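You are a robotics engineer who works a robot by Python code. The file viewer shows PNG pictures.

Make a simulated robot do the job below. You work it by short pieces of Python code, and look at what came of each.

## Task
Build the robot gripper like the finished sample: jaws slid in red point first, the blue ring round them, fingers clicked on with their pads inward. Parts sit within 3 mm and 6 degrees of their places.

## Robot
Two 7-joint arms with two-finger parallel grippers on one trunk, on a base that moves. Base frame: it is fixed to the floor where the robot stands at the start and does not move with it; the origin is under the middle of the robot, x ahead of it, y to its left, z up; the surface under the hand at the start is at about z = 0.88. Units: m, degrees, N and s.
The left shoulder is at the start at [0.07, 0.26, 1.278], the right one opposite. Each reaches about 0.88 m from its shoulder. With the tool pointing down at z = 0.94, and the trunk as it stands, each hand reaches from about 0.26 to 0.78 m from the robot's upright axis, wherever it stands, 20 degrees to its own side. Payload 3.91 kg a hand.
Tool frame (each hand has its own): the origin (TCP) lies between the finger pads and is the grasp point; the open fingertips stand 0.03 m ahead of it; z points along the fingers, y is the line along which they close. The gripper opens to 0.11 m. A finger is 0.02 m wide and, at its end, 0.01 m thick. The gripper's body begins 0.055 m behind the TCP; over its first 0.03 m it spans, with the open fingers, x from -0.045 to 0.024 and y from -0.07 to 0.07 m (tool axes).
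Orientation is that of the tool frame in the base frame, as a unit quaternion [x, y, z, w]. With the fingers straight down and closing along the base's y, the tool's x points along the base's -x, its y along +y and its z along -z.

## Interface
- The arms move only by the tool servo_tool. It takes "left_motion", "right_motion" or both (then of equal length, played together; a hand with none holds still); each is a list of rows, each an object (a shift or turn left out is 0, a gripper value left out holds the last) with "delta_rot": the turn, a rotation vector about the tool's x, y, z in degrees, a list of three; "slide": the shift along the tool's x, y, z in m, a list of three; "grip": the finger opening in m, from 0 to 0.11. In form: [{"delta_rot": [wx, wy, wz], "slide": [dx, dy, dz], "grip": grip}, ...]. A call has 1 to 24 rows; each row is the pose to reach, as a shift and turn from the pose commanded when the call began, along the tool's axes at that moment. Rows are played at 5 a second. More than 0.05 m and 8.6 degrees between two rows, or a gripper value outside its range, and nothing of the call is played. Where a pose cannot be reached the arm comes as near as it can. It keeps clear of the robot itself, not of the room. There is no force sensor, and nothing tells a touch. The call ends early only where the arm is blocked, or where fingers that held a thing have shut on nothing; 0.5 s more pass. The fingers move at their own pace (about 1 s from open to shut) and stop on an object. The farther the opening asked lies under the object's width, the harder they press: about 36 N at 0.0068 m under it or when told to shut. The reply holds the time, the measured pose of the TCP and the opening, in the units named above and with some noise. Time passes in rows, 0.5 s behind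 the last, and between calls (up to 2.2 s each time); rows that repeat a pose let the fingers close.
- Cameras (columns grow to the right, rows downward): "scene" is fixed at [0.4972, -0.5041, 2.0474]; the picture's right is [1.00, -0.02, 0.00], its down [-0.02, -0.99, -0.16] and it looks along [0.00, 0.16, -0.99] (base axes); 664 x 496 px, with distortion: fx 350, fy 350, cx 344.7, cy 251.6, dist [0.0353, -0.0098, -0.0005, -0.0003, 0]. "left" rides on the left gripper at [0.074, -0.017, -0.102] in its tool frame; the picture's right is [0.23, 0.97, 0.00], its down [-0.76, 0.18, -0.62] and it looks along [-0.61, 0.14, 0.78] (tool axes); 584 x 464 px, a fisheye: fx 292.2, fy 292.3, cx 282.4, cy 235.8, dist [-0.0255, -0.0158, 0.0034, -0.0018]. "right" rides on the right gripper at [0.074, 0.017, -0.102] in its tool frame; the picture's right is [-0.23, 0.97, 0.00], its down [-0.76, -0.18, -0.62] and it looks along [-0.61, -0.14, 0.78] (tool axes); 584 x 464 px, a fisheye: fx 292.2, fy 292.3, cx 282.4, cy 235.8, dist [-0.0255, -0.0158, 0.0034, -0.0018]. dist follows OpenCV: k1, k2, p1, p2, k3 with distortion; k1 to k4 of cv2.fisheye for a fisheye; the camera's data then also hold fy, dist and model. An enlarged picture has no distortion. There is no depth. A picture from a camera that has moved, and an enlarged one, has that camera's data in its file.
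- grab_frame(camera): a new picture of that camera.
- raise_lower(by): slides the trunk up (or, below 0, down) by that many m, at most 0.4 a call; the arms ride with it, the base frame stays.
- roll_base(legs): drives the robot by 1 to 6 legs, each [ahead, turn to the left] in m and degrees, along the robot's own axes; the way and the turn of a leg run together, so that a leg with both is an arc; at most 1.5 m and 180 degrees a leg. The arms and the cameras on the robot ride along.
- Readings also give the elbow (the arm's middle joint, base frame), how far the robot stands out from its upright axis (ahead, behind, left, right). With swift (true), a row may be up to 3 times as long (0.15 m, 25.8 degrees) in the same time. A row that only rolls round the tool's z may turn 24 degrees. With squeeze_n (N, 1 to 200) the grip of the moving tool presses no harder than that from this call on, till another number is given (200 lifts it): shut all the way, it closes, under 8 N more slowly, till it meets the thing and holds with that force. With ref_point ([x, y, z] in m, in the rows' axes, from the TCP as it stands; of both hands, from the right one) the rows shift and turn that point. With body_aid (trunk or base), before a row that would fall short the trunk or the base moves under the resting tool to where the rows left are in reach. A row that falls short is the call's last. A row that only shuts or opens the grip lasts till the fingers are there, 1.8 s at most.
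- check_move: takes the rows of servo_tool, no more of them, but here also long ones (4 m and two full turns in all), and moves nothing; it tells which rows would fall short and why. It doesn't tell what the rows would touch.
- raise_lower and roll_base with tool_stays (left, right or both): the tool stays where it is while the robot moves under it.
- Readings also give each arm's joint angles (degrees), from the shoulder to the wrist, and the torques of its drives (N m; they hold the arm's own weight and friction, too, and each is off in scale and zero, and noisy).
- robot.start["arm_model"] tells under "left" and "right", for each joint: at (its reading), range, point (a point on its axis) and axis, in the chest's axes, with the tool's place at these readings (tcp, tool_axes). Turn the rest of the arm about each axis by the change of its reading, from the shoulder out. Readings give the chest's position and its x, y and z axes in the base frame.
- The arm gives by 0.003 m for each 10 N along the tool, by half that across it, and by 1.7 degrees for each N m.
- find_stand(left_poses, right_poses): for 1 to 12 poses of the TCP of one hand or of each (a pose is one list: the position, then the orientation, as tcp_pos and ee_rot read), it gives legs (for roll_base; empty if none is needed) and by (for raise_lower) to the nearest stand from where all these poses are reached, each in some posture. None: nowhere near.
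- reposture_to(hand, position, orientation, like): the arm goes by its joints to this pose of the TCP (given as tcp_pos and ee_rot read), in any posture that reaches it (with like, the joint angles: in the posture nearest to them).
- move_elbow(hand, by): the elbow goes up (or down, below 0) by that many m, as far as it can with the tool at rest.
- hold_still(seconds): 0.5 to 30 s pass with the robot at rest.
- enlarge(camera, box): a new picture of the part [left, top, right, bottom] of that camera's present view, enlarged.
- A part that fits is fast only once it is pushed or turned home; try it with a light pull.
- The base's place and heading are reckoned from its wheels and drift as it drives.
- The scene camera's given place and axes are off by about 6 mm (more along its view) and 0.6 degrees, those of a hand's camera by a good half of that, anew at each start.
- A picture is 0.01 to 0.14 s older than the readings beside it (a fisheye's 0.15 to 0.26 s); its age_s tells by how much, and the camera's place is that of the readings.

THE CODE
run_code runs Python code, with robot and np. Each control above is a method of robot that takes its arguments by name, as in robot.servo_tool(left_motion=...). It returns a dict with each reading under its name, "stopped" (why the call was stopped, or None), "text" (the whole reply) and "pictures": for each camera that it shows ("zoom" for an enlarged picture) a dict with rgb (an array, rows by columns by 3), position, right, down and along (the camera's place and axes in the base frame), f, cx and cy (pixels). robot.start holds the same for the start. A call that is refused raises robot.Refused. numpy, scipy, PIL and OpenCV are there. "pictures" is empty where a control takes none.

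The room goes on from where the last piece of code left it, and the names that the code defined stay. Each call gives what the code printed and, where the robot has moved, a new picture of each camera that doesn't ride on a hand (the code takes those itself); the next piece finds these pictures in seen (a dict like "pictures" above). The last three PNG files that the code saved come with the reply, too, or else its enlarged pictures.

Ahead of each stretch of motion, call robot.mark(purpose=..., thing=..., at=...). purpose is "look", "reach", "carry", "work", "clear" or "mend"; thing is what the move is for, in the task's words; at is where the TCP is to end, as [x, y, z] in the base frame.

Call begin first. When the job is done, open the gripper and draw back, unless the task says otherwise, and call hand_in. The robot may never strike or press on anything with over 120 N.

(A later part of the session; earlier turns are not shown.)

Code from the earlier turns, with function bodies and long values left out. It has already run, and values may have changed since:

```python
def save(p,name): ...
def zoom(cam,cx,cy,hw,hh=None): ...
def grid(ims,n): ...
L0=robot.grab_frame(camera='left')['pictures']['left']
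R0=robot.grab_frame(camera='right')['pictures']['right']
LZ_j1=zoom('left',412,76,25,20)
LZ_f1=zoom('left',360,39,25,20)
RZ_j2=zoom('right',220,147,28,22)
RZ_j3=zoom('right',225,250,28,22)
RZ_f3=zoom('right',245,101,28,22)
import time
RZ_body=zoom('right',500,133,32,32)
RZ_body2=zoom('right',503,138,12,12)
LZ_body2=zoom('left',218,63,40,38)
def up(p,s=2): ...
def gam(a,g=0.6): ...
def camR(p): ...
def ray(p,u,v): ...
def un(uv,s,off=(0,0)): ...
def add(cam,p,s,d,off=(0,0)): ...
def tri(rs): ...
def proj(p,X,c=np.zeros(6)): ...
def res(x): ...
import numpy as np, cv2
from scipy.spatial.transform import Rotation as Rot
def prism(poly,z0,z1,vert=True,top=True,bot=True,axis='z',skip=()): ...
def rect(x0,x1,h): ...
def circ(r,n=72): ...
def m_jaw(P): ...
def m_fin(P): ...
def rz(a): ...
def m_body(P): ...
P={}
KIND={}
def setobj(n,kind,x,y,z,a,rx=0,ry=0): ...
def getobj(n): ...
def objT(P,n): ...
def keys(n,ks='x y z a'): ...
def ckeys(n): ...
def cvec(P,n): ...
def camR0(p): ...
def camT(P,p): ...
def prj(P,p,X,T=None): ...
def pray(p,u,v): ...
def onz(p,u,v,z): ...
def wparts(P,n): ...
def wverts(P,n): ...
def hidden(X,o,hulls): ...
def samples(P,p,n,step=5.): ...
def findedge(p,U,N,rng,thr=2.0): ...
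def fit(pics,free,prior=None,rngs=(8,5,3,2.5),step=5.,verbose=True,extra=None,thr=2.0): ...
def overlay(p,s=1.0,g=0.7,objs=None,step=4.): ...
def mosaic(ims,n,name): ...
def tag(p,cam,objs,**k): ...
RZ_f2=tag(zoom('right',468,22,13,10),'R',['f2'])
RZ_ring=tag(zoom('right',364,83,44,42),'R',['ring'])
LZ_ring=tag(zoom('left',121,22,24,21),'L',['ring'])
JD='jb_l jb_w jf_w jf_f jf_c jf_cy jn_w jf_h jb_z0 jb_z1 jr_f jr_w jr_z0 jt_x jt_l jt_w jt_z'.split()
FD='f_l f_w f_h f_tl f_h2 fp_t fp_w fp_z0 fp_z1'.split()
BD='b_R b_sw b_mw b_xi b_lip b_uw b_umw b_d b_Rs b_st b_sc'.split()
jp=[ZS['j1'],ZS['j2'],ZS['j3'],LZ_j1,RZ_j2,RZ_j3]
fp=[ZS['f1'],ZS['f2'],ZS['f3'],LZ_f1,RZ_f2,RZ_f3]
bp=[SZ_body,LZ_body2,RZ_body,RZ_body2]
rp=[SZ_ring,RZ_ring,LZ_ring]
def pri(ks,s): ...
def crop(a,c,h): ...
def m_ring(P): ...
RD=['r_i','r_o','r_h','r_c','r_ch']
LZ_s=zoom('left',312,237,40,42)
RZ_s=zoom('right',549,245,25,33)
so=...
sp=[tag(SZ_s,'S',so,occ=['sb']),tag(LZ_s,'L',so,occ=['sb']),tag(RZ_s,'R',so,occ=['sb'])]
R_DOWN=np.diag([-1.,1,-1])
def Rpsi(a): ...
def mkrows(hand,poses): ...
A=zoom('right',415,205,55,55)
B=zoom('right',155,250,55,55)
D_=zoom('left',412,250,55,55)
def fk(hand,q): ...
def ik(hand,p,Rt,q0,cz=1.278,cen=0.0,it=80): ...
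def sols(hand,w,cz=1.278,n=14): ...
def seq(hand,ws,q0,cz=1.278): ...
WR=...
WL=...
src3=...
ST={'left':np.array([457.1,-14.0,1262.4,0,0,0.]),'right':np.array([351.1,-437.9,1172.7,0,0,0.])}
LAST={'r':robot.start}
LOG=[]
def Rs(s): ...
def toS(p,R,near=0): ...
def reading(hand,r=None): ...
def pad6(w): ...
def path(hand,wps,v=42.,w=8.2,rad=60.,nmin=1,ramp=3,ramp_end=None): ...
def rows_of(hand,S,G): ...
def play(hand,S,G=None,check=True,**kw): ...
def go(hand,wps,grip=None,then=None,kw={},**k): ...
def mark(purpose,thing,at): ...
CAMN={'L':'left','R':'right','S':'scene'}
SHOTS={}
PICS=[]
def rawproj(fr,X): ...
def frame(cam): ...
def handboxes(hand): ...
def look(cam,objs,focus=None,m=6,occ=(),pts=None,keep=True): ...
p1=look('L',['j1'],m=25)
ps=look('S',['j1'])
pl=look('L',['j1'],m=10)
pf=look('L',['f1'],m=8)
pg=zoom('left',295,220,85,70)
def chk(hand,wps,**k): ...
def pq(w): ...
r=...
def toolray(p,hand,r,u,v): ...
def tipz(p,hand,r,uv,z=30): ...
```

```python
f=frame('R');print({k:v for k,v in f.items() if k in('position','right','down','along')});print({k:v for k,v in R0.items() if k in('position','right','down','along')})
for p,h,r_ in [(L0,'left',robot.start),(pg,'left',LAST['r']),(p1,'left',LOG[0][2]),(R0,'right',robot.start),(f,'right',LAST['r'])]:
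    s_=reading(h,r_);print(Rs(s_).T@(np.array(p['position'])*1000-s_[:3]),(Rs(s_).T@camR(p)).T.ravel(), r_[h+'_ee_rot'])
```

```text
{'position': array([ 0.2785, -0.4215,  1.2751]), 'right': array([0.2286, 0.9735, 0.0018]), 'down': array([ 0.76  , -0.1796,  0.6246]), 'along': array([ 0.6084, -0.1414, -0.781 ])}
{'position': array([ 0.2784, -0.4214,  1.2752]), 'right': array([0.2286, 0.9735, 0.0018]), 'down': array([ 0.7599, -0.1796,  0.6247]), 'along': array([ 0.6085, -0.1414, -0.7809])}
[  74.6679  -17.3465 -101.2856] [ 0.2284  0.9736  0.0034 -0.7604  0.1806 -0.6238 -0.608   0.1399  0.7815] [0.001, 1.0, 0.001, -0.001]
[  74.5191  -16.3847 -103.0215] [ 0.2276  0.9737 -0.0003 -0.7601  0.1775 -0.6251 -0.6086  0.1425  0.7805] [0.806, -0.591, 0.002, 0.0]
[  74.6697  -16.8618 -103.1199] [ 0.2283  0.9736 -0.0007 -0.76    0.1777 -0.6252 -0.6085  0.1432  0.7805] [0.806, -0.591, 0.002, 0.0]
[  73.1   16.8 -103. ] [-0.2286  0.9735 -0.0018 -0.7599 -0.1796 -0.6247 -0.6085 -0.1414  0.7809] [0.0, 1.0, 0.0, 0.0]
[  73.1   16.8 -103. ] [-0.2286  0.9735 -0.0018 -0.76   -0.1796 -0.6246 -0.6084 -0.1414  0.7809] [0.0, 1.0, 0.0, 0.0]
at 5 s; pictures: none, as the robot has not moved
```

```python
src4=r'''
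def _mount(g):
    M=np.array([[0.228*g,0.9737,0],[-0.760,0.178*g,-0.625],[-0.6085,0.1425*g,0.7807]]).T;U,_,Vt=np.linalg.svd(M);return U@Vt,np.array([74,-17.*g,-102])
MOUNT={'L':_mount(1),'R':_mount(-1)}
def bind(p,r):
    cam=p['cam'];h=CAMN[cam];n='%s%.1f'%(cam,r['t']);Rm,tm=MOUNT[cam]
    if n not in SHOTS:
        s=reading(h,r);Rc=camR(p)@Rm.T;s2=toS(np.array(p['position'])*1000-Rc@tm,Rc,s[3]);SHOTS[n]=((s+s2)/2,ST[h].copy())
    s=SHOTS[n][0];R=Rs(s);p.update(_R=R@Rm,_o=s[:3]+R@tm,shot=n,tcp=s[:3]);return p
def shotpose(n,P_=None):
    s=SHOTS[n][0];c=cvec(P_ or P,n);return s[:3]+c[:3],Rot.from_rotvec(np.radians(c[3:])).as_matrix()@Rs(s)
def shotS(n): t,R=shotpose(n);return toS(t,R,SHOTS[n][1][3])
def frame(cam):
    p=robot.grab_frame(camera=CAMN[cam])['pictures'][CAMN[cam]];p['cam']=cam
    return p if cam=='S' else bind(p,LAST['r'])
def look(cam,objs,focus=None,m=6,occ=(),pts=None,keep=True):
    fr=frame(cam);Xs=np.vstack([wverts(P,n) for n in (focus or objs)]) if pts is None else np.array(pts)
    if pts is None and any(KIND[n]=='body' for n in (focus or objs)):Xs=Xs[Xs[:,2]>935]
    U=rawproj(fr,Xs);H,W=fr['rgb'].shape[:2];lo=np.maximum(U.min(0)-m,0);hi=np.minimum(U.max(0)+m,[W,H])
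    p=robot.enlarge(camera=CAMN[cam],box=[int(lo[0]),int(lo[1]),int(hi[0]),int(hi[1])])['pictures']['zoom']
    p.update(cam=cam,objs=list(objs),occ=list(occ),xocc=handboxes('left')+handboxes('right'))
    if cam!='S':bind(p,LAST['r'])
    if keep:PICS.append(p)
    return p
def shotprior(names,sp=0.6,sr=0.1): return {k:(0,sp if i<3 else sr) for n in names for i,k in enumerate(ckeys(n))}
CAMPRI={**{k:(0,s) for k,s in zip(ckeys('S'),[4,4,8,.4,.4,.4])},**{k:(0,s) for c in 'LR' for k,s in zip(ckeys(c),[2,2,3,.25,.25,.25])}}
def tipres(Q):
    r=[]
    for p,uv,sx,sy,w in TIPS:
        t,R=shotpose(p['shot'],Q);r.append((prj(Q,p,t+R@np.array([sx*Q['tip_hw'],sy*(w/2+Q['tip_d']),Q['tip_z']]))-uv)/p['f']*160/0.15)
    return np.concatenate(r)
'''
exec(src4);open('mot.py','a').write(src4);SHOTS.clear()
for p in [LZ_j1,RZ_j2,RZ_j3,LZ_f1,RZ_f2,RZ_f3,LZ_body2,RZ_body,RZ_body2,RZ_ring,LZ_ring,LZ_s,RZ_s,D_,A,B]: bind(p,robot.start)
for p in [pl,pf,pg]: bind(p,LAST['r'])
TIPS=[(D_,(170,74),1,1,109.8),(D_,(103,191),-1,1,109.8),(pg,un((1438,137),1.1,(1284,0)),1,-1,43.5),(pg,un((1757,205),1.1,(1284,0)),1,1,43.5),(pg,un((1712,318),1.1,(1284,0)),-1,1,43.5),
 (B,(440,76),1,-1,109.9),(B,(503,190),-1,-1,109.9),(A,(108,120),1,1,109.9),(A,(108,254),-1,1,109.9)]
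P.update(tip_hw=9.8,tip_d=1.6,tip_z=30,ZT=881.5)
TAB=['j1old','j1','j2','j3','f1','f2','f3','ring']
def extra(Q): return np.r_[tipres(Q),[(Q[n+'.z']-Q['ZT'])/0.05 for n in TAB],(Q['sr.z']-Q['body.z']+Q['b_d'])/0.2]
fit([pl,pf],ckeys('L4.5'),shotprior(['L4.5'],3,.3),rngs=(25,14,8,4))
allp=jp+fp+bp+rp+sp+[ps,pl,pf]
shots=['L0.0','R0.0','L4.5']
fr=sum([ckeys(c) for c in list('SLR')+shots],[])+sum([keys(n,'x y z' if KIND[n]=='ring' else 'x y z a') for n in TAB+['body']+so],[])+JD+FD+RD+[k for k in BD if k!='b_sc']+['ZT','tip_hw','tip_d','tip_z']
t0=time.time()
sd=fit(allp,fr,{**pri(JD+FD+RD+BD,1),**CAMPRI,**shotprior(shots),'tip_z':(30,0.4),'tip_d':(1.6,.5)},rngs=(7,4,2.5),step=9,extra=extra)
print(time.time()-t0,(tipres(P)*.15).round(2))
```

```text
n 1226 median|r| 1.11 L4.5.c0=1.68(0.06) L4.5.c1=0.79(0.08) L4.5.c2=1.45(0.07) L4.5.c3=0.15(0.05) L4.5.c4=-0.28(0.03) L4.5.c5=-0.59(0.02)
n 9168 median|r| 0.42 S.c0=6.09(0.83) S.c1=-5.57(0.72) S.c2=-3.97(1.27) S.c3=0.12(0.03) S.c4=-0.49(0.03) S.c5=-0.05(0.06) L.c0=-3.63(0.22) L.c1=-1.42(0.32) L.c2=3.60(0.60) L.c3=0.11(0.07) L.c4=-0.33(0.08) L.c5=0.00(0.07) R.c0=0.96(0.30) R.c1=-1.50(0.36) R.c2=-0.84(0.49) R.c3=-0.09(0.09) R.c4=0.17(0.10) R.c5=0.23(0.06) L0.0.c0=0.41(0.42) L0.0.c1=0.58(0.39) L0.0.c2=0.02(0.41) L0.0.c3=0.04(0.07) L0.0.c4=0.08(0.07) L0.0.c5=0.05(0.07) R0.0.c0=-0.33(0.50) R0.0.c1=-0.26(0.53) R0.0.c2=-0.29(0.41) R0.0.c3=0.00(0.09) R0.0.c4=-0.01(0.09) R0.0.c5=0.01(0.07) L4.5.c0=-0.21(0.48) L4.5.c1=-0.44(0.47) L4.5.c2=0.23(0.42) L4.5.c3=0.09(0.08) L4.5.c4=-0.01(0.07) L4.5.c5=-0.09(0.07) j1old.x=371.70(0.47) j1old.y=181.11(0.56) j1old.z=879.40(0.87) j1old.a=-72.31(0.17) j1.x=288.88(0.47) j1.y=149.91(0.52) j1.z=879.42(0.87) j1.a=-74.01(0.14) j2.x=401.56(0.63) j2.y=-537.09(0.67) j2.z=879.39(0.87) j2.a=164.31(0.18) j3.x=584.32(0.78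) j3.y=-591.42(0.73) j3.z=879.40(0.87) j3.a=180.25(0.22) f1.x=344.03(0.41) f1.y=70.89(0.45) f1.z=879.39(0.86) f1.a=27.34(0.13) f2.x=258.57(0.40) f2.y=-156.90(0.40) f2.z=879.41(0.87) f2.a=25.70(0.13) f3.x=346.95(0.57) f3.y=-482.19(0.61) f3.z=879.41(0.87) f3.a=163.84(0.22) ring.x=352.54(0.46) ring.y=-323.92(0.46) ring.z=879.40(0.87) body.x=429.73(0.39) body.y=-117.91(0.37) body.z=962.38(0.80) body.a=167.70(0.07) sr.x=678.41(0.58) sr.y=83.85(0.60) sr.z=950.01(0.83) sj0.x=641.28(0.56) sj0.y=84.09(0.59) sj0.z=949.65(0.88) sj0.a=360.51(0.54) sf0.x=641.98(0.55) sf0.y=84.06(0.57) sf0.z=979.66(0.82) sf0.a=359.77(0.23) sj1.x=696.91(0.62) sj1.y=51.78(0.60) sj1.z=949.77(0.88) sj1.a=479.90(0.61) sf1.x=696.58(0.60) sf1.y=52.07(0.59) sf1.z=979.75(0.82) sf1.a=479.98(0.30) sj2.x=697.23(0.64) sj2.y=115.78(0.68) sj2.z=949.88(0.91) sj2.a=599.54(0.66) sf2.x=696.96(0.61) sf2.y=115.39(0.64) sf2.z=979.71(0.83) sf2.a=599.72(0.29) jb_l=22.64(0.05) jb_w=19.64(0.05) jf_w=20.94(0.07) jf_f=20.28(0.06) jf_c=3.07(0.16) jf_cy=1.74(0.09) jn_w=11.53(0.11) jf_h=5.77(0.15) jb_z0=13.42(0.16) jb_z1=29.65(0.14) jr_f=20.50(0.05) jr_w=3.91(0.09) jr_z0=13.57(0.16) jt_x=0.52(0.05) jt_l=13.31(0.09) jt_w=7.16(0.05) jt_z=42.53(0.15) f_l=21.91(0.04) f_w=19.76(0.04) f_h=51.73(0.10) f_tl=12.02(0.03) f_h2=33.40(0.16) fp_t=6.76(0.03) fp_w=17.31(0.06) fp_z0=28.55(0.11) fp_z1=51.58(0.11) r_i=50.46(0.07) r_o=57.95(0.08) r_h=17.46(0.11) r_c=1.47(0.03) r_ch=1.27(0.06) b_R=49.82(0.07) b_sw=12.12(0.04) b_mw=15.94(0.18) b_xi=45.10(0.25) b_lip=5.78(0.05) b_uw=25.40(0.21) b_umw=26.19(0.48) b_d=12.14(0.08) b_Rs=59.51(0.08) b_st=9.36(0.29) ZT=879.40(0.86) tip_hw=9.69(0.06) tip_d=0.77(0.13) tip_z=29.91(0.39)
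77.53487157821655 [-0.08  0.    0.02  0.09 -0.09  0.04 -0.02  0.05  0.11 -0.23 -0.   -0.07  0.02  0.04 -0.04 -0.08  0.04  0.14]
at 5 s; pictures: none, as the robot has not moved
```

```python
j=getobj('j1');print(shotS('L4.5')-ST['left'])
mark('reach','jaw',[j[0],j[1],925])
b4={h:reading(h) for h in ST}
r=robot.raise_lower(by=0.09,tool_stays='both');LAST['r']=r;print(r['text'])
for h in ST:print(h,reading(h)-ST[h],reading(h)-b4[h])
ps2=look('S',['j1'],keep=False);pl2=look('L',['j1'],m=10);pf2=look('L',['f1'],m=8);n=pl2['shot']
fit([pl2,pf2],ckeys(n),shotprior([n]),rngs=(14,8,4));print(shotS(n)-ST['left'])
mosaic([overlay(p) for p in (ps2,pl2,pf2)],3,'a.png')
```

```text
[ 1.1636 -0.1388 -0.7543 -0.1778 -0.0436 -0.1871]
t: 6.5
left_tcp_pos: [0.3724, 0.1825, 0.9831]
left_ee_rot: [0.806, -0.591, 0.002, 0.0]
left_width: 0.0434
left_joint angles: [96.6, 18.7, -131.6, 126.6, -53.3, -16.9, -62.6]
left_joint torques: [19.6, -0.03, 5.08, 2.58, -0.13, -0.1, 0.07]
left_elbow: [0.4351, 0.3592, 1.388]
right_tcp_pos: [0.3495, -0.4384, 1.1717]
right_ee_rot: [0.0, 1.0, 0.001, 0.0]
right_width: 0.1099
right_joint angles: [-24.9, 123.3, 14.3, 134.0, -58.9, 11.8, 148.9]
right_joint torques: [10.91, 12.76, 5.46, -1.97, -0.16, 0.2, 0.05]
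right_elbow: [0.1893, -0.5722, 1.5497]
trunk travel left (down, up): [-0.878, 0.062]
robot x, y, heading: [0.0017, -0.0012, 0.1]
stands out: [0.504, 0.284, 0.435, 0.656]
chest position: [0.0012, -0.0011, 1.3676]
chest axes: [[1.0, 0.0, -0.0001], [0.0, 1.0, 0.0002], [0.0001, -0.0002, 1.0]]
left [ 1.1978  0.6326 -1.9    -0.0762 -0.1356 -0.1849] [-0.4  0.  -0.4  0.   0.   0. ]
right [-1.6    -0.5    -1.      0.      0.1146 -0.    ] [-2.1    -0.1    -0.4     0.      0.1146  0.    ]
n 1245 median|r| 0.43 L6.5.c0=0.39(0.05) L6.5.c1=-0.60(0.06) L6.5.c2=0.96(0.06) L6.5.c3=0.22(0.04) L6.5.c4=0.01(0.03) L6.5.c5=-0.12(0.02)
[ 1.3278 -0.7478 -1.4097 -0.2316  0.0137 -0.1882]
at 7 s; pictures: scene, a.png
```

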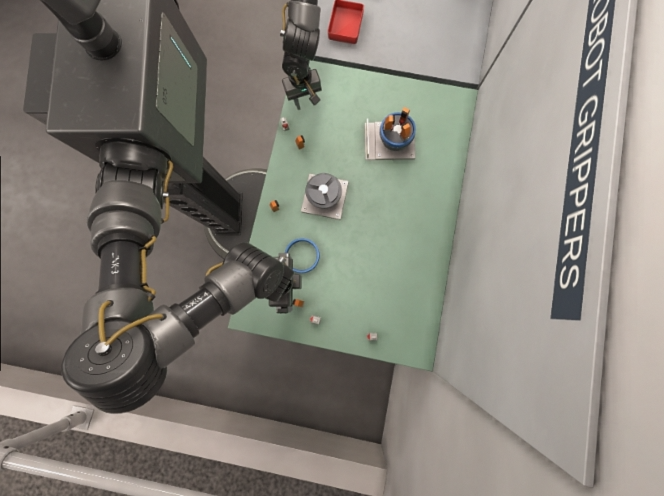

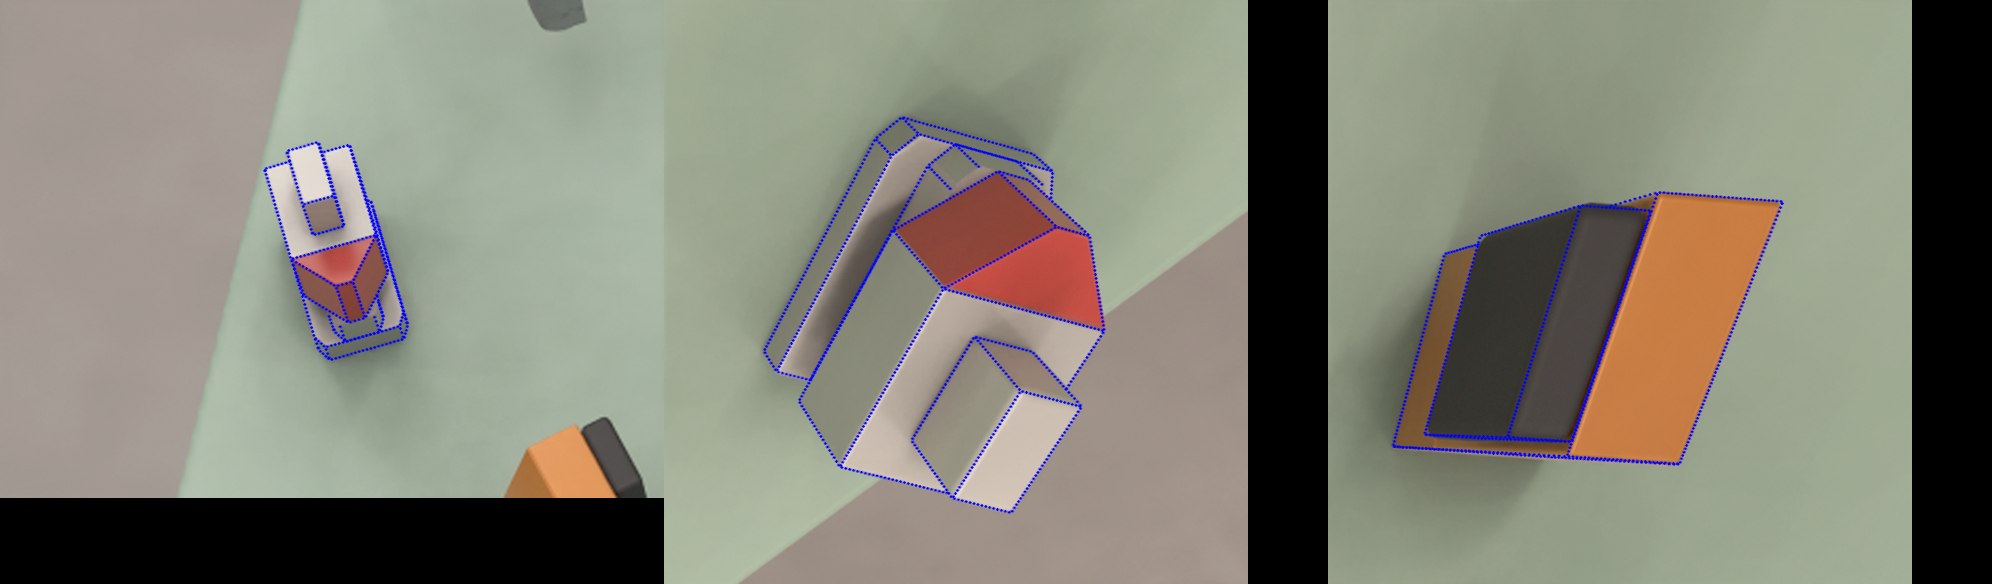

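```python
def rel(n,shot):
    t,R=shotpose(shot);Ro,to=objT(P,n);return R.T@(to-t),R.T@Ro
def relp(n,shot):
    t,R=rel(n,shot);M=R_DOWN@R;a=np.degrees(np.arctan2(M[1,0],M[0,0]));print(n,'in tool',t.round(2),'yaw %.2f'%a,'tilt',np.degrees(R[:2,2]).round(2))
off=np.array([1.2,-0.3,-1.4,-0.2,0,0])
tg=pad6([j[0],j[1],P['ZT']+45.5,j[3]+180])-off
r=go('left',[tg+[0,0,54,0,0,0],tg],rad=30,v=25)
pa=look('L',['j1'],m=22);n=pa['shot'];pb=look('L',['f1'],m=6)
fit([pa],ckeys(n),shotprior([n]),rngs=(18,10,5,3));print(shotS(n)-ST['left']);relp('j1',n)
mosaic([frame('L')['rgb'],overlay(pa),overlay(pb)],3,'a.png')
```

```text
left t 8.5 cmd [287.68 150.21 926.3  106.19   0.     0.  ] read-cmd [ 1.12 -0.71 -0.3   0.23  0.02 -0.16] w 0.0434 stopped None chest z 1.367
n 640 median|r| 0.61 L8.5.c0=-0.08(0.06) L8.5.c1=0.63(0.08) L8.5.c2=1.80(0.16) L8.5.c3=-0.04(0.07) L8.5.c4=0.17(0.06) L8.5.c5=0.00(0.07)
[ 1.2803  0.5163  1.3522  0.1855 -0.1186 -0.0541]
j1 in tool [ 0.65  0.32 48.24] yaw 179.61 tilt [ 0.13 -0.02]
at 8 s; pictures: scene, a.png
```

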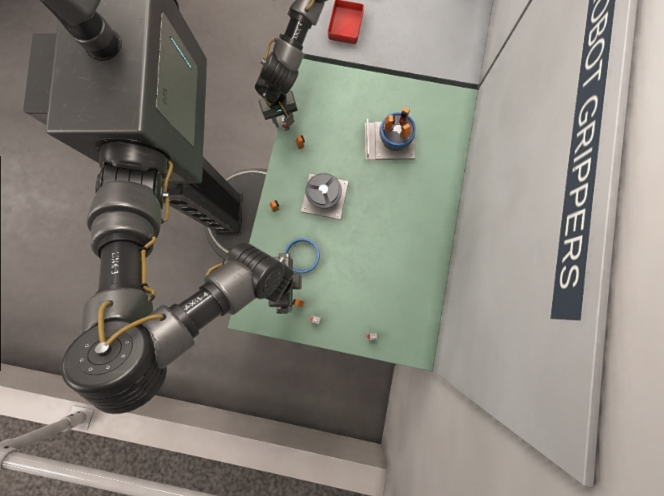

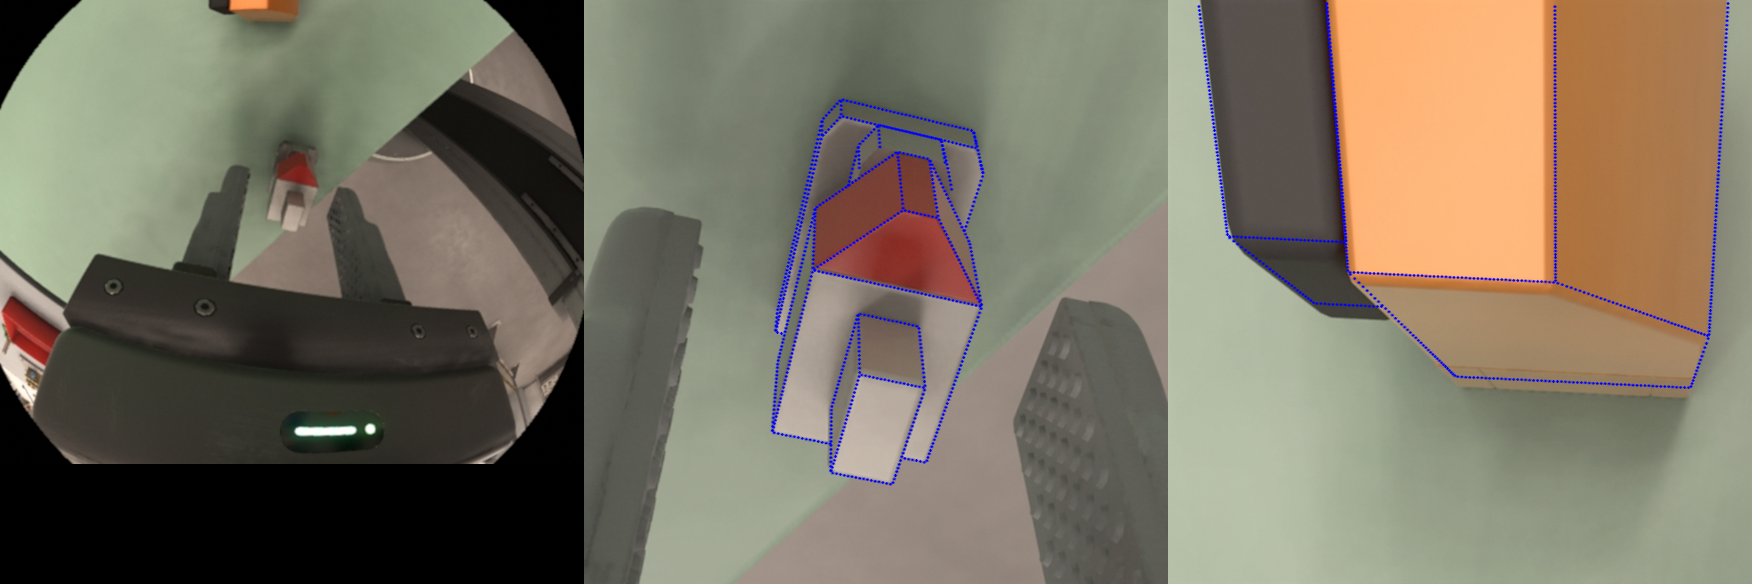

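```python
PICS[:]=[p for p in PICS if p is not pa and p is not pb]
s1=ST['left']+[0,0,-1.2,-0.2,0,0]
r=play('left',[s1,s1],[36,0])
setobj('j1h','jaw',*getobj('j1'))
pa=look('L',['j1h'],m=22);n=pa['shot'];pb=look('L',['f1'],m=6)
fit([pa],keys('j1h','x y z a rx ry'),rngs=(14,8,4,3));print(shotS(n)-ST['left']);relp('j1h',n)
mosaic([overlay(pa,1.5),overlay(pb)],2,'a.png')
```

```text
left t 9.3 cmd [287.68 150.21 925.1  105.99   0.     0.  ] read-cmd [ 1.22  0.49 -0.9  -0.15 -0.12 -0.34] w 0.0193 stopped None chest z 1.3688
n 510 median|r| 0.70 j1h.x=289.28(0.07) j1h.y=150.05(0.08) j1h.z=879.33(0.19) j1h.a=-74.18(0.16) j1h.rx=-0.14(0.12) j1h.ry=-0.57(0.10)
[ 1.2513  0.1649 -1.1898 -0.1645 -0.1462 -0.3063]
j1h in tool [ 0.23 -0.04 44.58] yaw 179.99 tilt [-0.06  0.26]
at 9 s; pictures: scene, a.png
```

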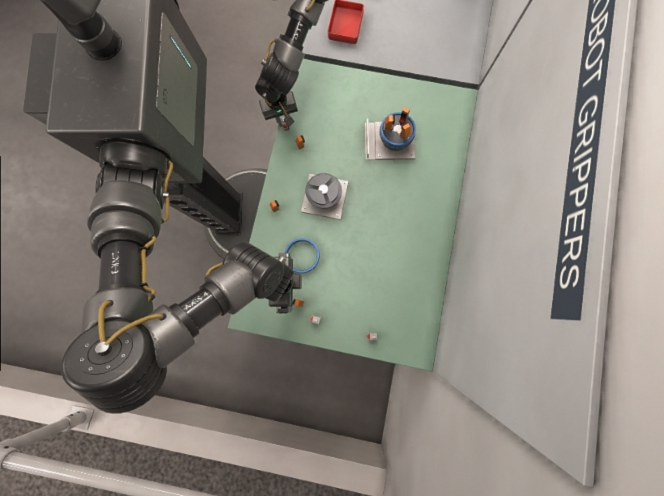

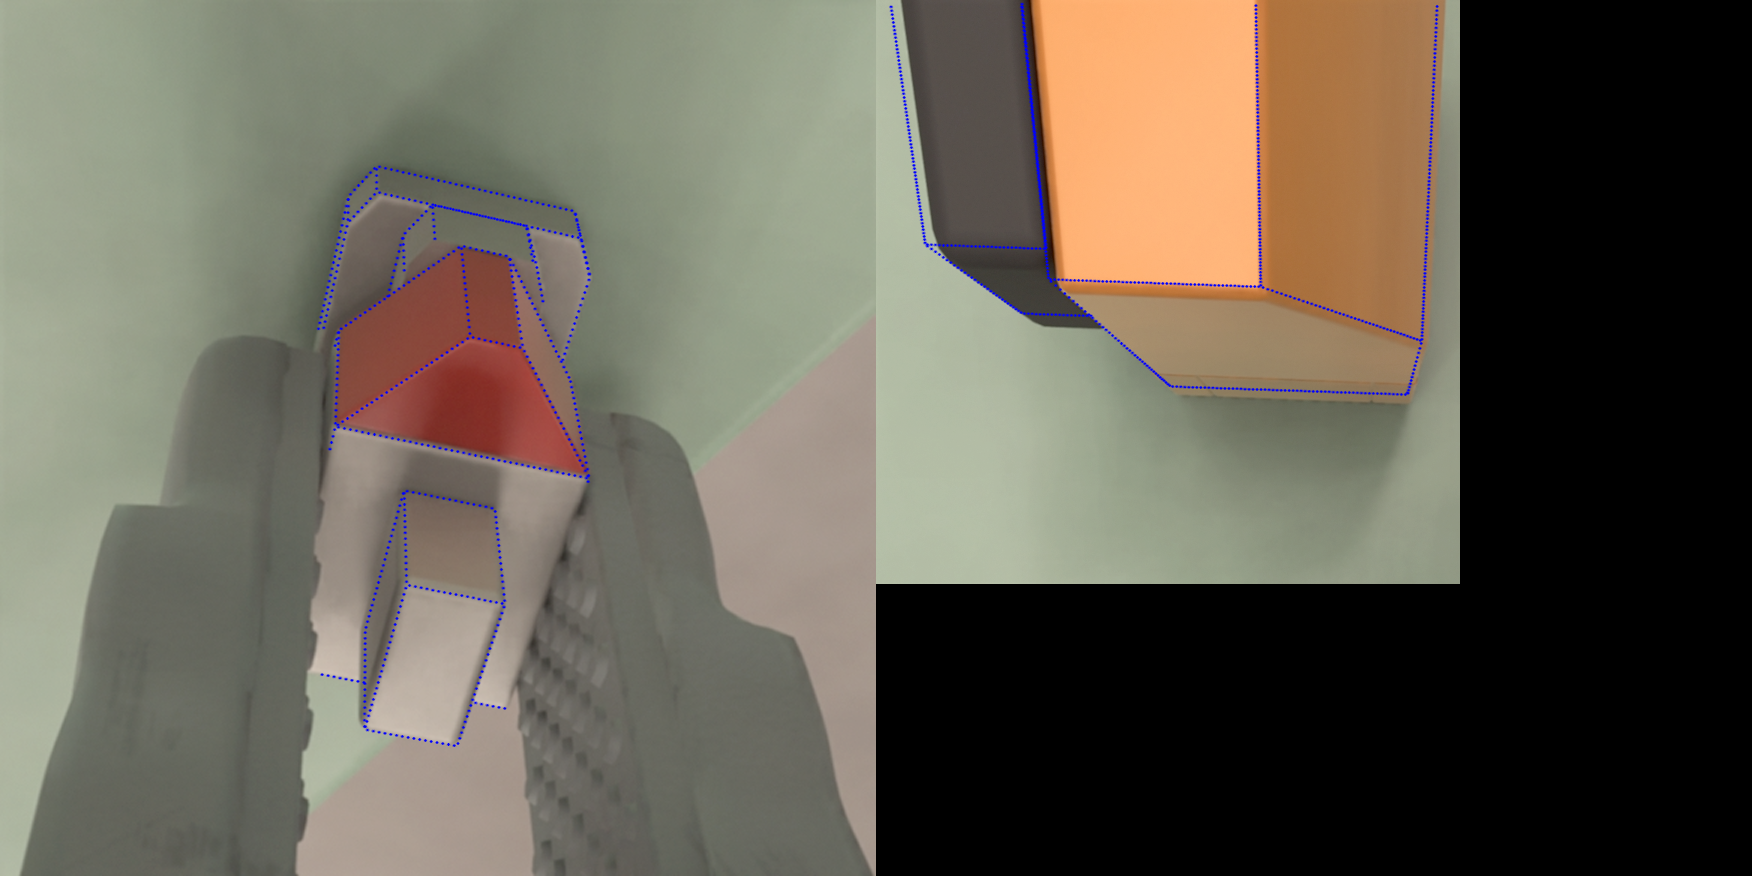

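```python
import re as _re
_s=src3[src3.index('def path'):src3.index('def rows_of')].replace("sp=np.minimum(1,np.minimum(k/ramp+.1,(n-k)/re+.05))","sp=np.minimum(1,np.minimum(k/ramp+.1,np.interp(n-k,[.5,1.5,2.5,3.5,4.5],[.004,.07,.3,.7,1]) if ramp_end is None else (n-k)/re+.05))")
exec(_s);open('mot.py','a').write(_s)
def slot(k,r,dz=0):
    b=getobj('body');a=b[3]+120*k;d=rz(a)[:,0];return np.r_[b[:2]+r*d[:2],b[2]-P['b_d']+dz],a+180
def tcp_for(pos,ang,T,near):
    t,R=T;Rt=rz(ang)@R.T;return toS(pos-Rt@t,Rt,near)
def place_held(n,T,shot):
    t,R=shotpose(shot);Ro=R@T[1];s=toS(t+R@T[0],Ro@R_DOWN);setobj(n,KIND[n],*s)
TH=rel('j1h',n);off=np.array([1.2,0.2,-1.2,-0.15,-0.1,-0.25])
tg=tcp_for(*slot(0,77,3),TH,168)-off;w2=tcp_for(*slot(0,100,14),TH,168)-off;print(tg,w2)
mark('carry','jaw',tcp_for(*slot(0,36.4),TH,168))
r=go('left',[[292,138,1012,107],w2,tg],rad=[55,20],v=38)
KIND['j1a']='jaw';n=frame('L')['shot'];place_held('j1a',TH,n)
pa=look('L',['j1a'],m=22,occ=['body']);pb=look('L',['body'],occ=['j1a']);pc=look('S',['body','j1a']);pd=look('R',['body','j1a'],m=2)
mosaic([overlay(p) for p in (pa,pb,pc,pd)],2,'a.png')
```

```text
[ 353.1477 -101.5139  999.0282  167.8612   -0.1366    0.3653] [ 330.6758  -96.6138 1010.0282  167.8612   -0.1366    0.3653]
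left t 12.4 cmd [ 353.15 -101.51  999.03  167.86   -0.14    0.37] read-cmd [ 0.55  0.61 -1.43  0.2  -0.02  0.34] w 0.0193 stopped None chest z 1.369
at 12 s; pictures: scene, a.png
```

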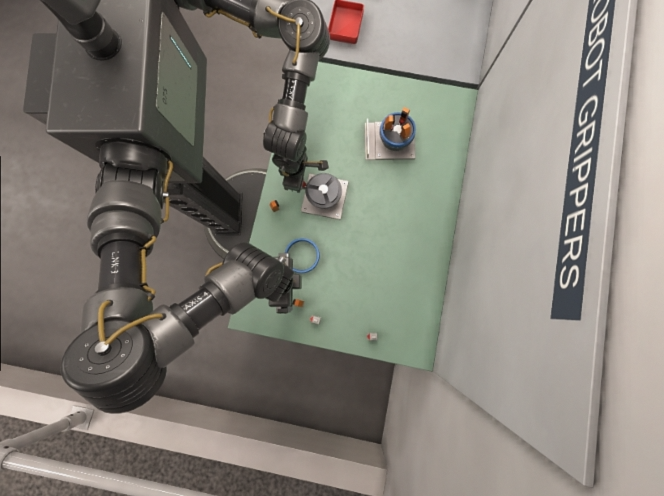

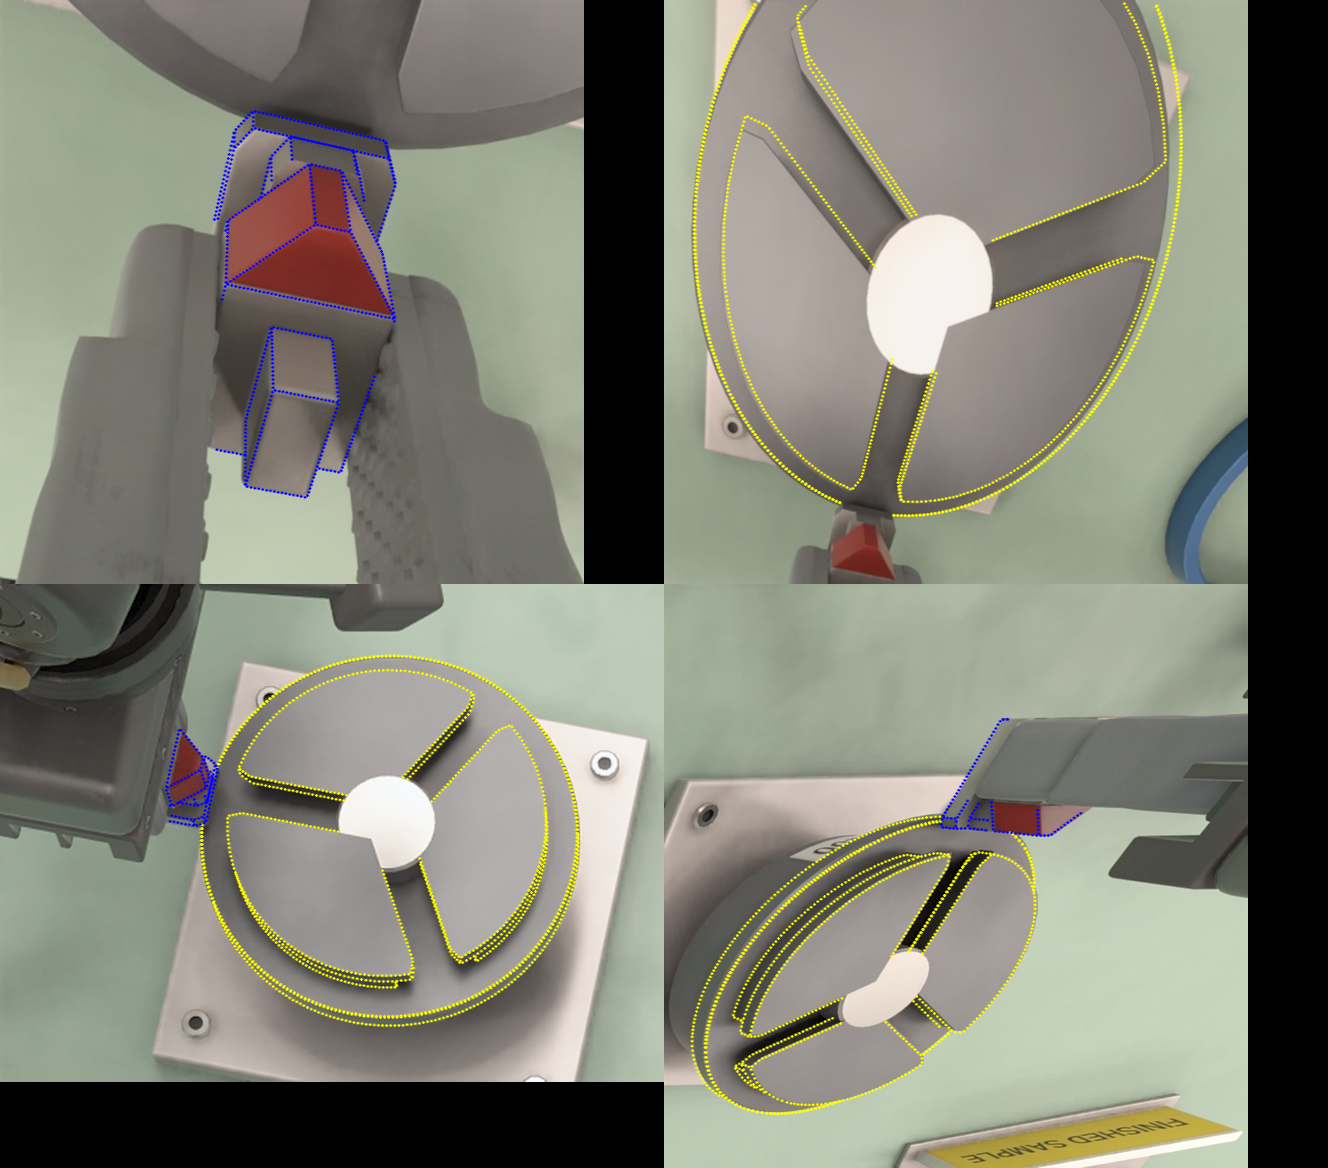

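```python
pa['objs']=['j1a','body'];pb['objs']=['body','j1a']
mouth=np.vstack([wverts(P,'j1a'),slot(0,30,12)[0]])
pe=look('R',['body','j1a'],pts=mouth,m=3);pf_=look('S',['body','j1a'],pts=mouth,m=6)
nL,nR=pa['shot'],pd['shot']
fit([pb,pd],ckeys(nL)+ckeys(nR)+keys('j1a','x y z'),shotprior([nL,nR],1.5,.3),rngs=(14,8,4))
fit([pa,pb,pc,pd,pe,pf_],ckeys(nL)+ckeys(nR)+keys('j1a','x y z a rx ry'),shotprior([nL,nR],1.5,.3),rngs=(8,4,2.5))
def inslot(n,k):
    b=getobj('body');Rb=rz(b[3]+120*k);R,t=objT(P,n);d=Rb.T@(t-b[:3]);d[2]+=P['b_d'];M=Rb.T@R
    print(n,'r %.2f lat %.2f above floor %.2f'%tuple(d),'yaw %.2f'%np.degrees(np.arctan2(-M[1,0],-M[0,0])),'lean out %.2f lean lat %.2f'%tuple(np.degrees(M[:2,2])));return d
inslot('j1a',0);relp('j1a',nL);print(shotS(nL)-ST['left'])
mosaic([overlay(p) for p in (pa,pb,pe)],3,'a.png')
```

```text
n 2061 median|r| 0.40 L12.4.c0=1.12(0.07) L12.4.c1=-0.16(0.11) L12.4.c2=1.13(0.11) L12.4.c3=-0.26(0.07) L12.4.c4=-0.12(0.07) L12.4.c5=-0.59(0.04) R12.4.c0=1.48(0.66) R12.4.c1=0.71(0.32) R12.4.c2=-0.39(0.63) R12.4.c3=-0.08(0.08) R12.4.c4=-0.02(0.09) R12.4.c5=0.08(0.08) j1a.x=355.07(0.07) j1a.y=-101.55(0.09) j1a.z=953.86(0.14)
n 5065 median|r| 0.50 L12.4.c0=1.01(0.06) L12.4.c1=-0.17(0.06) L12.4.c2=0.91(0.08) L12.4.c3=-0.27(0.05) L12.4.c4=-0.24(0.06) L12.4.c5=-0.58(0.03) R12.4.c0=1.86(0.58) R12.4.c1=0.33(0.29) R12.4.c2=-0.63(0.53) R12.4.c3=-0.03(0.07) R12.4.c4=-0.04(0.08) R12.4.c5=0.17(0.07) j1a.x=355.05(0.05) j1a.y=-101.85(0.06) j1a.z=953.81(0.08) j1a.a=-11.85(0.14) j1a.rx=-0.39(0.09) j1a.ry=0.32(0.12)
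j1a r 76.38 lat 0.22 above floor 3.56 yaw 0.45 lean out -0.23 lean lat -0.45
j1a in tool [ 0.12  0.29 44.91] yaw -179.30 tilt [-0.06  0.  ]
[ 2.1474  0.2634 -0.321  -0.4124 -0.238   0.0123]
at 12 s; pictures: a.png
```

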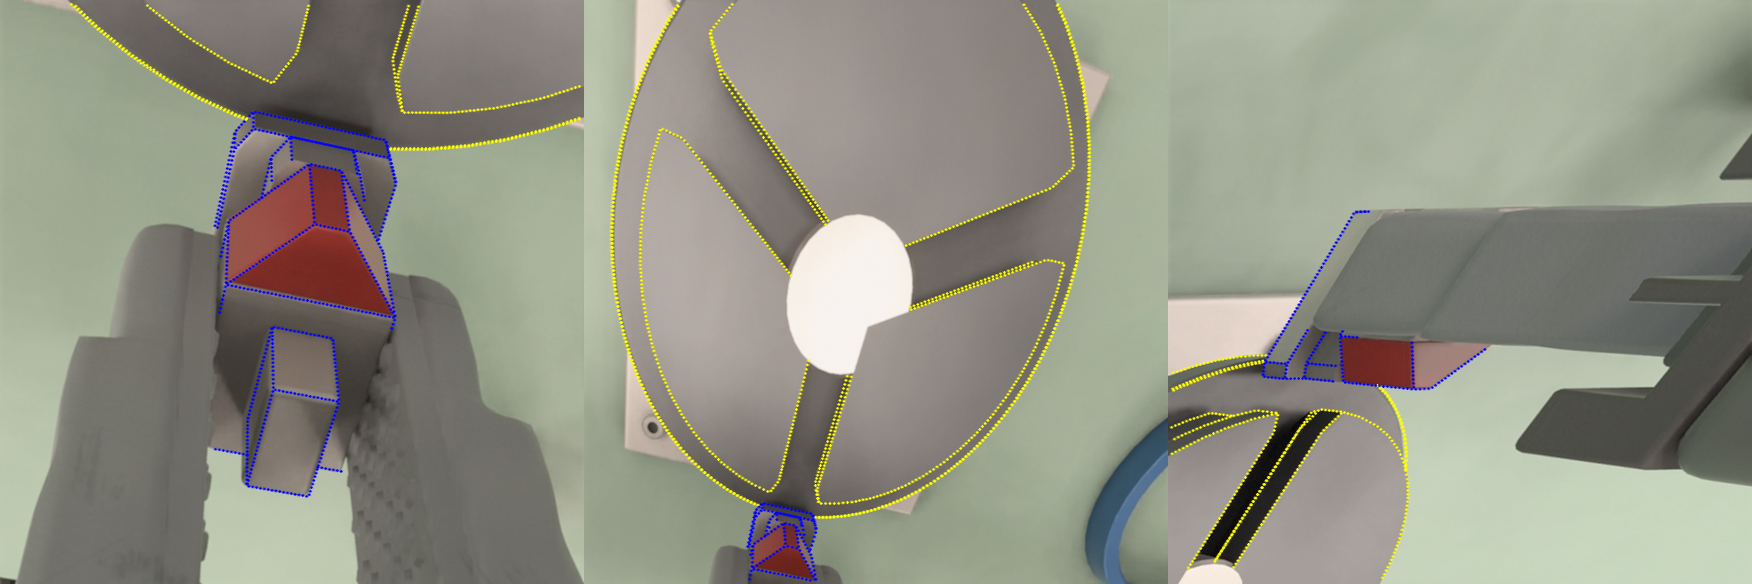

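```python
def slotmove(k,d,r,dz=0.,lat=0.):
    return np.r_[rz(P['body.a']+120*k)@(np.array([r,lat,dz])-d),0,0,0]
def measure_jaw(hand,k,name,cams,show=True):
    cam=hand[0].upper();KIND[name]='jaw';n=frame(cam)['shot'];place_held(name,TH,n)
    mouth=np.vstack([wverts(P,name),slot(k,30,12)[0]])
    ps=[look(cam,[name,'body'],focus=[name],m=22,occ=DONE),look(cam,['body',name],occ=DONE)]
    for c in cams: ps+=[look(c,['body',name],m=2,occ=DONE),look(c,['body',name],pts=mouth,m=4,occ=DONE)]
    sh=sorted({p['shot'] for p in ps if p.get('shot')});ck=sum([ckeys(s) for s in sh],[])
    def tie(Q,sp=0.05,sr=0.05):
        t,R=shotpose(n,Q);Ro,to=objT(Q,name);return np.r_[(R.T@(to-t)-TH[0])/sp,np.degrees(Rot.from_matrix(R.T@Ro@TH[1].T).as_rotvec())/sr]
    ok=keys(name,'x y z a rx ry')
    fit(ps[1:],ck+ok,shotprior(sh,1.5,.3),rngs=(12,7,4),extra=tie,verbose=False,step=8)
    fit(ps,ck+ok,shotprior(sh,1.5,.3),rngs=(7,4,2.5),extra=lambda Q:tie(Q,.5,.2),verbose=False)
    d=inslot(name,k);relp(name,n);print('true-cmd',(shotS(n)-ST[hand]).round(2))
    if show:mosaic([overlay(p) for p in [ps[0]]+ps[3::2]],3,'a.png')
    return d,n,ps
DONE=[]
d=inslot('j1a',0)
mark('work','jaw',tcp_for(*slot(0,36.4),TH,168))
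s1=ST['left']+slotmove(0,d,71.0,-0.1,0.25)+[0,0,0,0,0.3,-0.1]
r=go('left',[s1],v=4)
d,n,ps_=measure_jaw('left',0,'j1b',['R','S'])
```

```text
j1a r 76.38 lat 0.22 above floor 3.56 yaw 0.45 lean out -0.23 lean lat -0.45
left t 13.7 cmd [ 358.4  -102.69  995.37  167.86    0.16    0.27] read-cmd [ 0.5  -0.51 -2.57  0.2  -0.32  0.44] w 0.0193 stopped None chest z 1.369
j1b r 70.78 lat 0.53 above floor -0.22 yaw 0.59 lean out -0.31 lean lat -0.44
j1b in tool [ 0.13  0.19 44.89] yaw -179.69 tilt [-0.1   0.08]
true-cmd [ 2.38 -0.12 -0.46  0.12 -0.58  0.25]
at 14 s; pictures: scene, a.png
```

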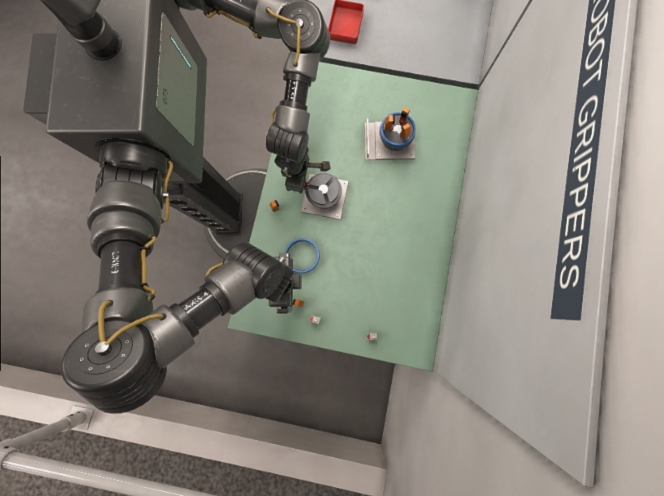

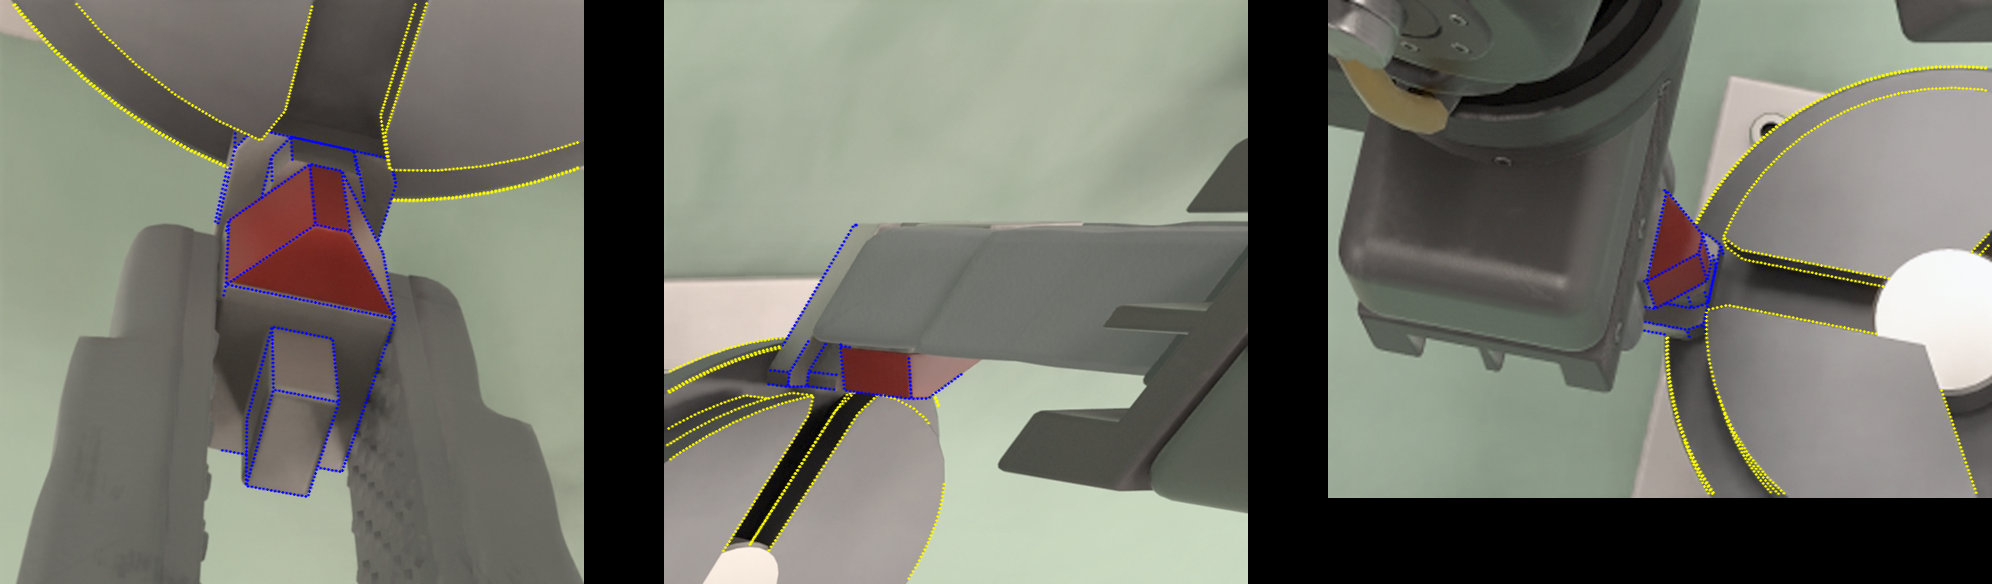

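```python
tq0=np.array(LAST['r']['left_joint torques'])
w1=ST['left']+slotmove(0,d,68.5,d[2],0.08)+[0,0,0,-0.4,0,0];w2=ST['left']+slotmove(0,d,35.7,d[2],0.05)+[0,0,0,-0.4,0,0]
r=go('left',[w1,w2],v=5,rad=1)
print(tq0,np.array(r['left_joint torques'])-tq0)
d,n,ps_=measure_jaw('left',0,'j1c',['R','S'])
```

```text
left t 16.2 cmd [ 392.78 -109.7   995.37  167.46    0.16    0.27] read-cmd [ 1.42  0.3  -0.47  0.02 -0.39 -0.24] w 0.0193 stopped None chest z 1.3687
[18.13 -0.98  7.35  0.88 -0.09 -0.16  0.04] [ 0.83  1.83 -0.73 -0.61 -0.25 -0.06  0.04]
j1c r 36.74 lat -0.21 above floor 0.26 yaw 0.02 lean out -0.09 lean lat -0.12
j1c in tool [ 0.22  0.05 44.87] yaw -179.82 tilt [-0.34  0.33]
true-cmd [ 1.3   0.19 -0.    0.08 -0.51  0.25]
at 16 s; pictures: scene, a.png
```

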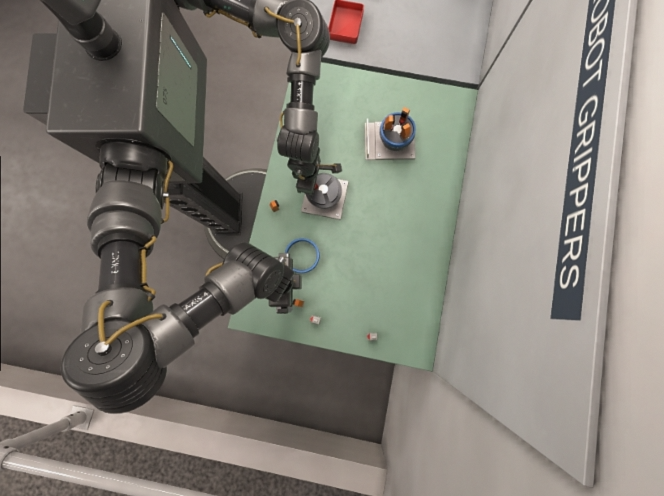

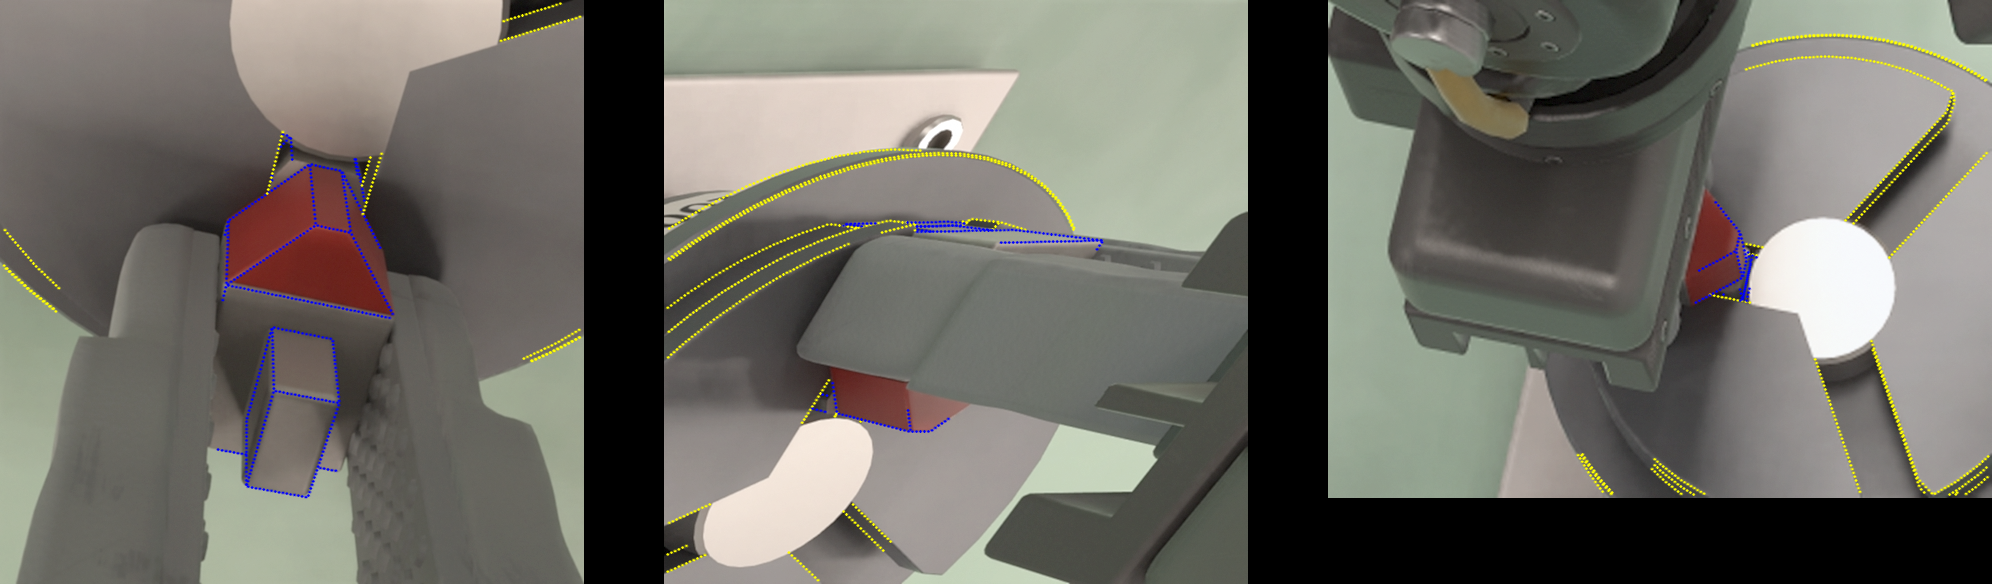

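```python
park=[338,125,1075,207]
mark('clear','jaw',park)
s0=ST['left'].copy()
S=list(path('left',[s0+[0,0,78,0,0,0],park],v=42,rad=45))
r=play('left',[s0]+S,[42]+[None]*len(S))
setobj('JA','jaw',*slot(0,36.7)[0],slot(0,36.7)[1])
ps_=[look(c,['body','JA'],m=2) for c in 'SLR']+[look(c,['body','JA'],focus=['JA'],m=8) for c in 'SLR']
sh=[ps_[1]['shot'],ps_[2]['shot']];ck=ckeys(sh[0])+ckeys(sh[1])
fit(ps_[:3],ck,shotprior(sh,1.5,.3),rngs=(12,7,4),verbose=False,step=8)
fit(ps_,ck+keys('JA'),shotprior(sh,1.5,.3),rngs=(7,4,2.5));inslot('JA',0);DONE=['JA']
mosaic([overlay(p) for p in ps_[:3]],3,'a.png')
q=ik('right',(401.6,-537,1000),Rpsi(164.3),[90,70,-108,100,-70,0,-48],1.368,0.15);print(q)
```

```text
left t 19.7 cmd [ 338.  125. 1075.  207.    0.    0.] read-cmd [ 1.4  -0.6  -1.9   0.07 -0.11 -0.03] w 0.0421 stopped None chest z 1.3688
n 6491 median|r| 0.70 L19.7.c0=-0.13(0.30) L19.7.c1=-0.24(0.15) L19.7.c2=0.80(0.25) L19.7.c3=0.22(0.04) L19.7.c4=-0.13(0.04) L19.7.c5=0.18(0.06) R19.7.c0=1.29(0.41) R19.7.c1=0.60(0.20) R19.7.c2=0.04(0.37) R19.7.c3=-0.15(0.05) R19.7.c4=-0.02(0.05) R19.7.c5=0.05(0.05) JA.x=394.05(0.02) JA.y=-110.11(0.03) JA.z=949.85(0.04) JA.a=347.64(0.11)
JA r 36.52 lat -0.02 above floor -0.40 yaw -0.06 lean out 0.00 lean lat 0.00
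(array([  84.0799,   74.6763, -104.4161,  101.0445,  -70.5007,   -5.3017,  -48.6374]), np.float64(4.136289586969089e-16), np.float64(13.499251235586172), array([ 0.1972, -0.6169,  1.3472]))
at 20 s; pictures: scene, a.png
```

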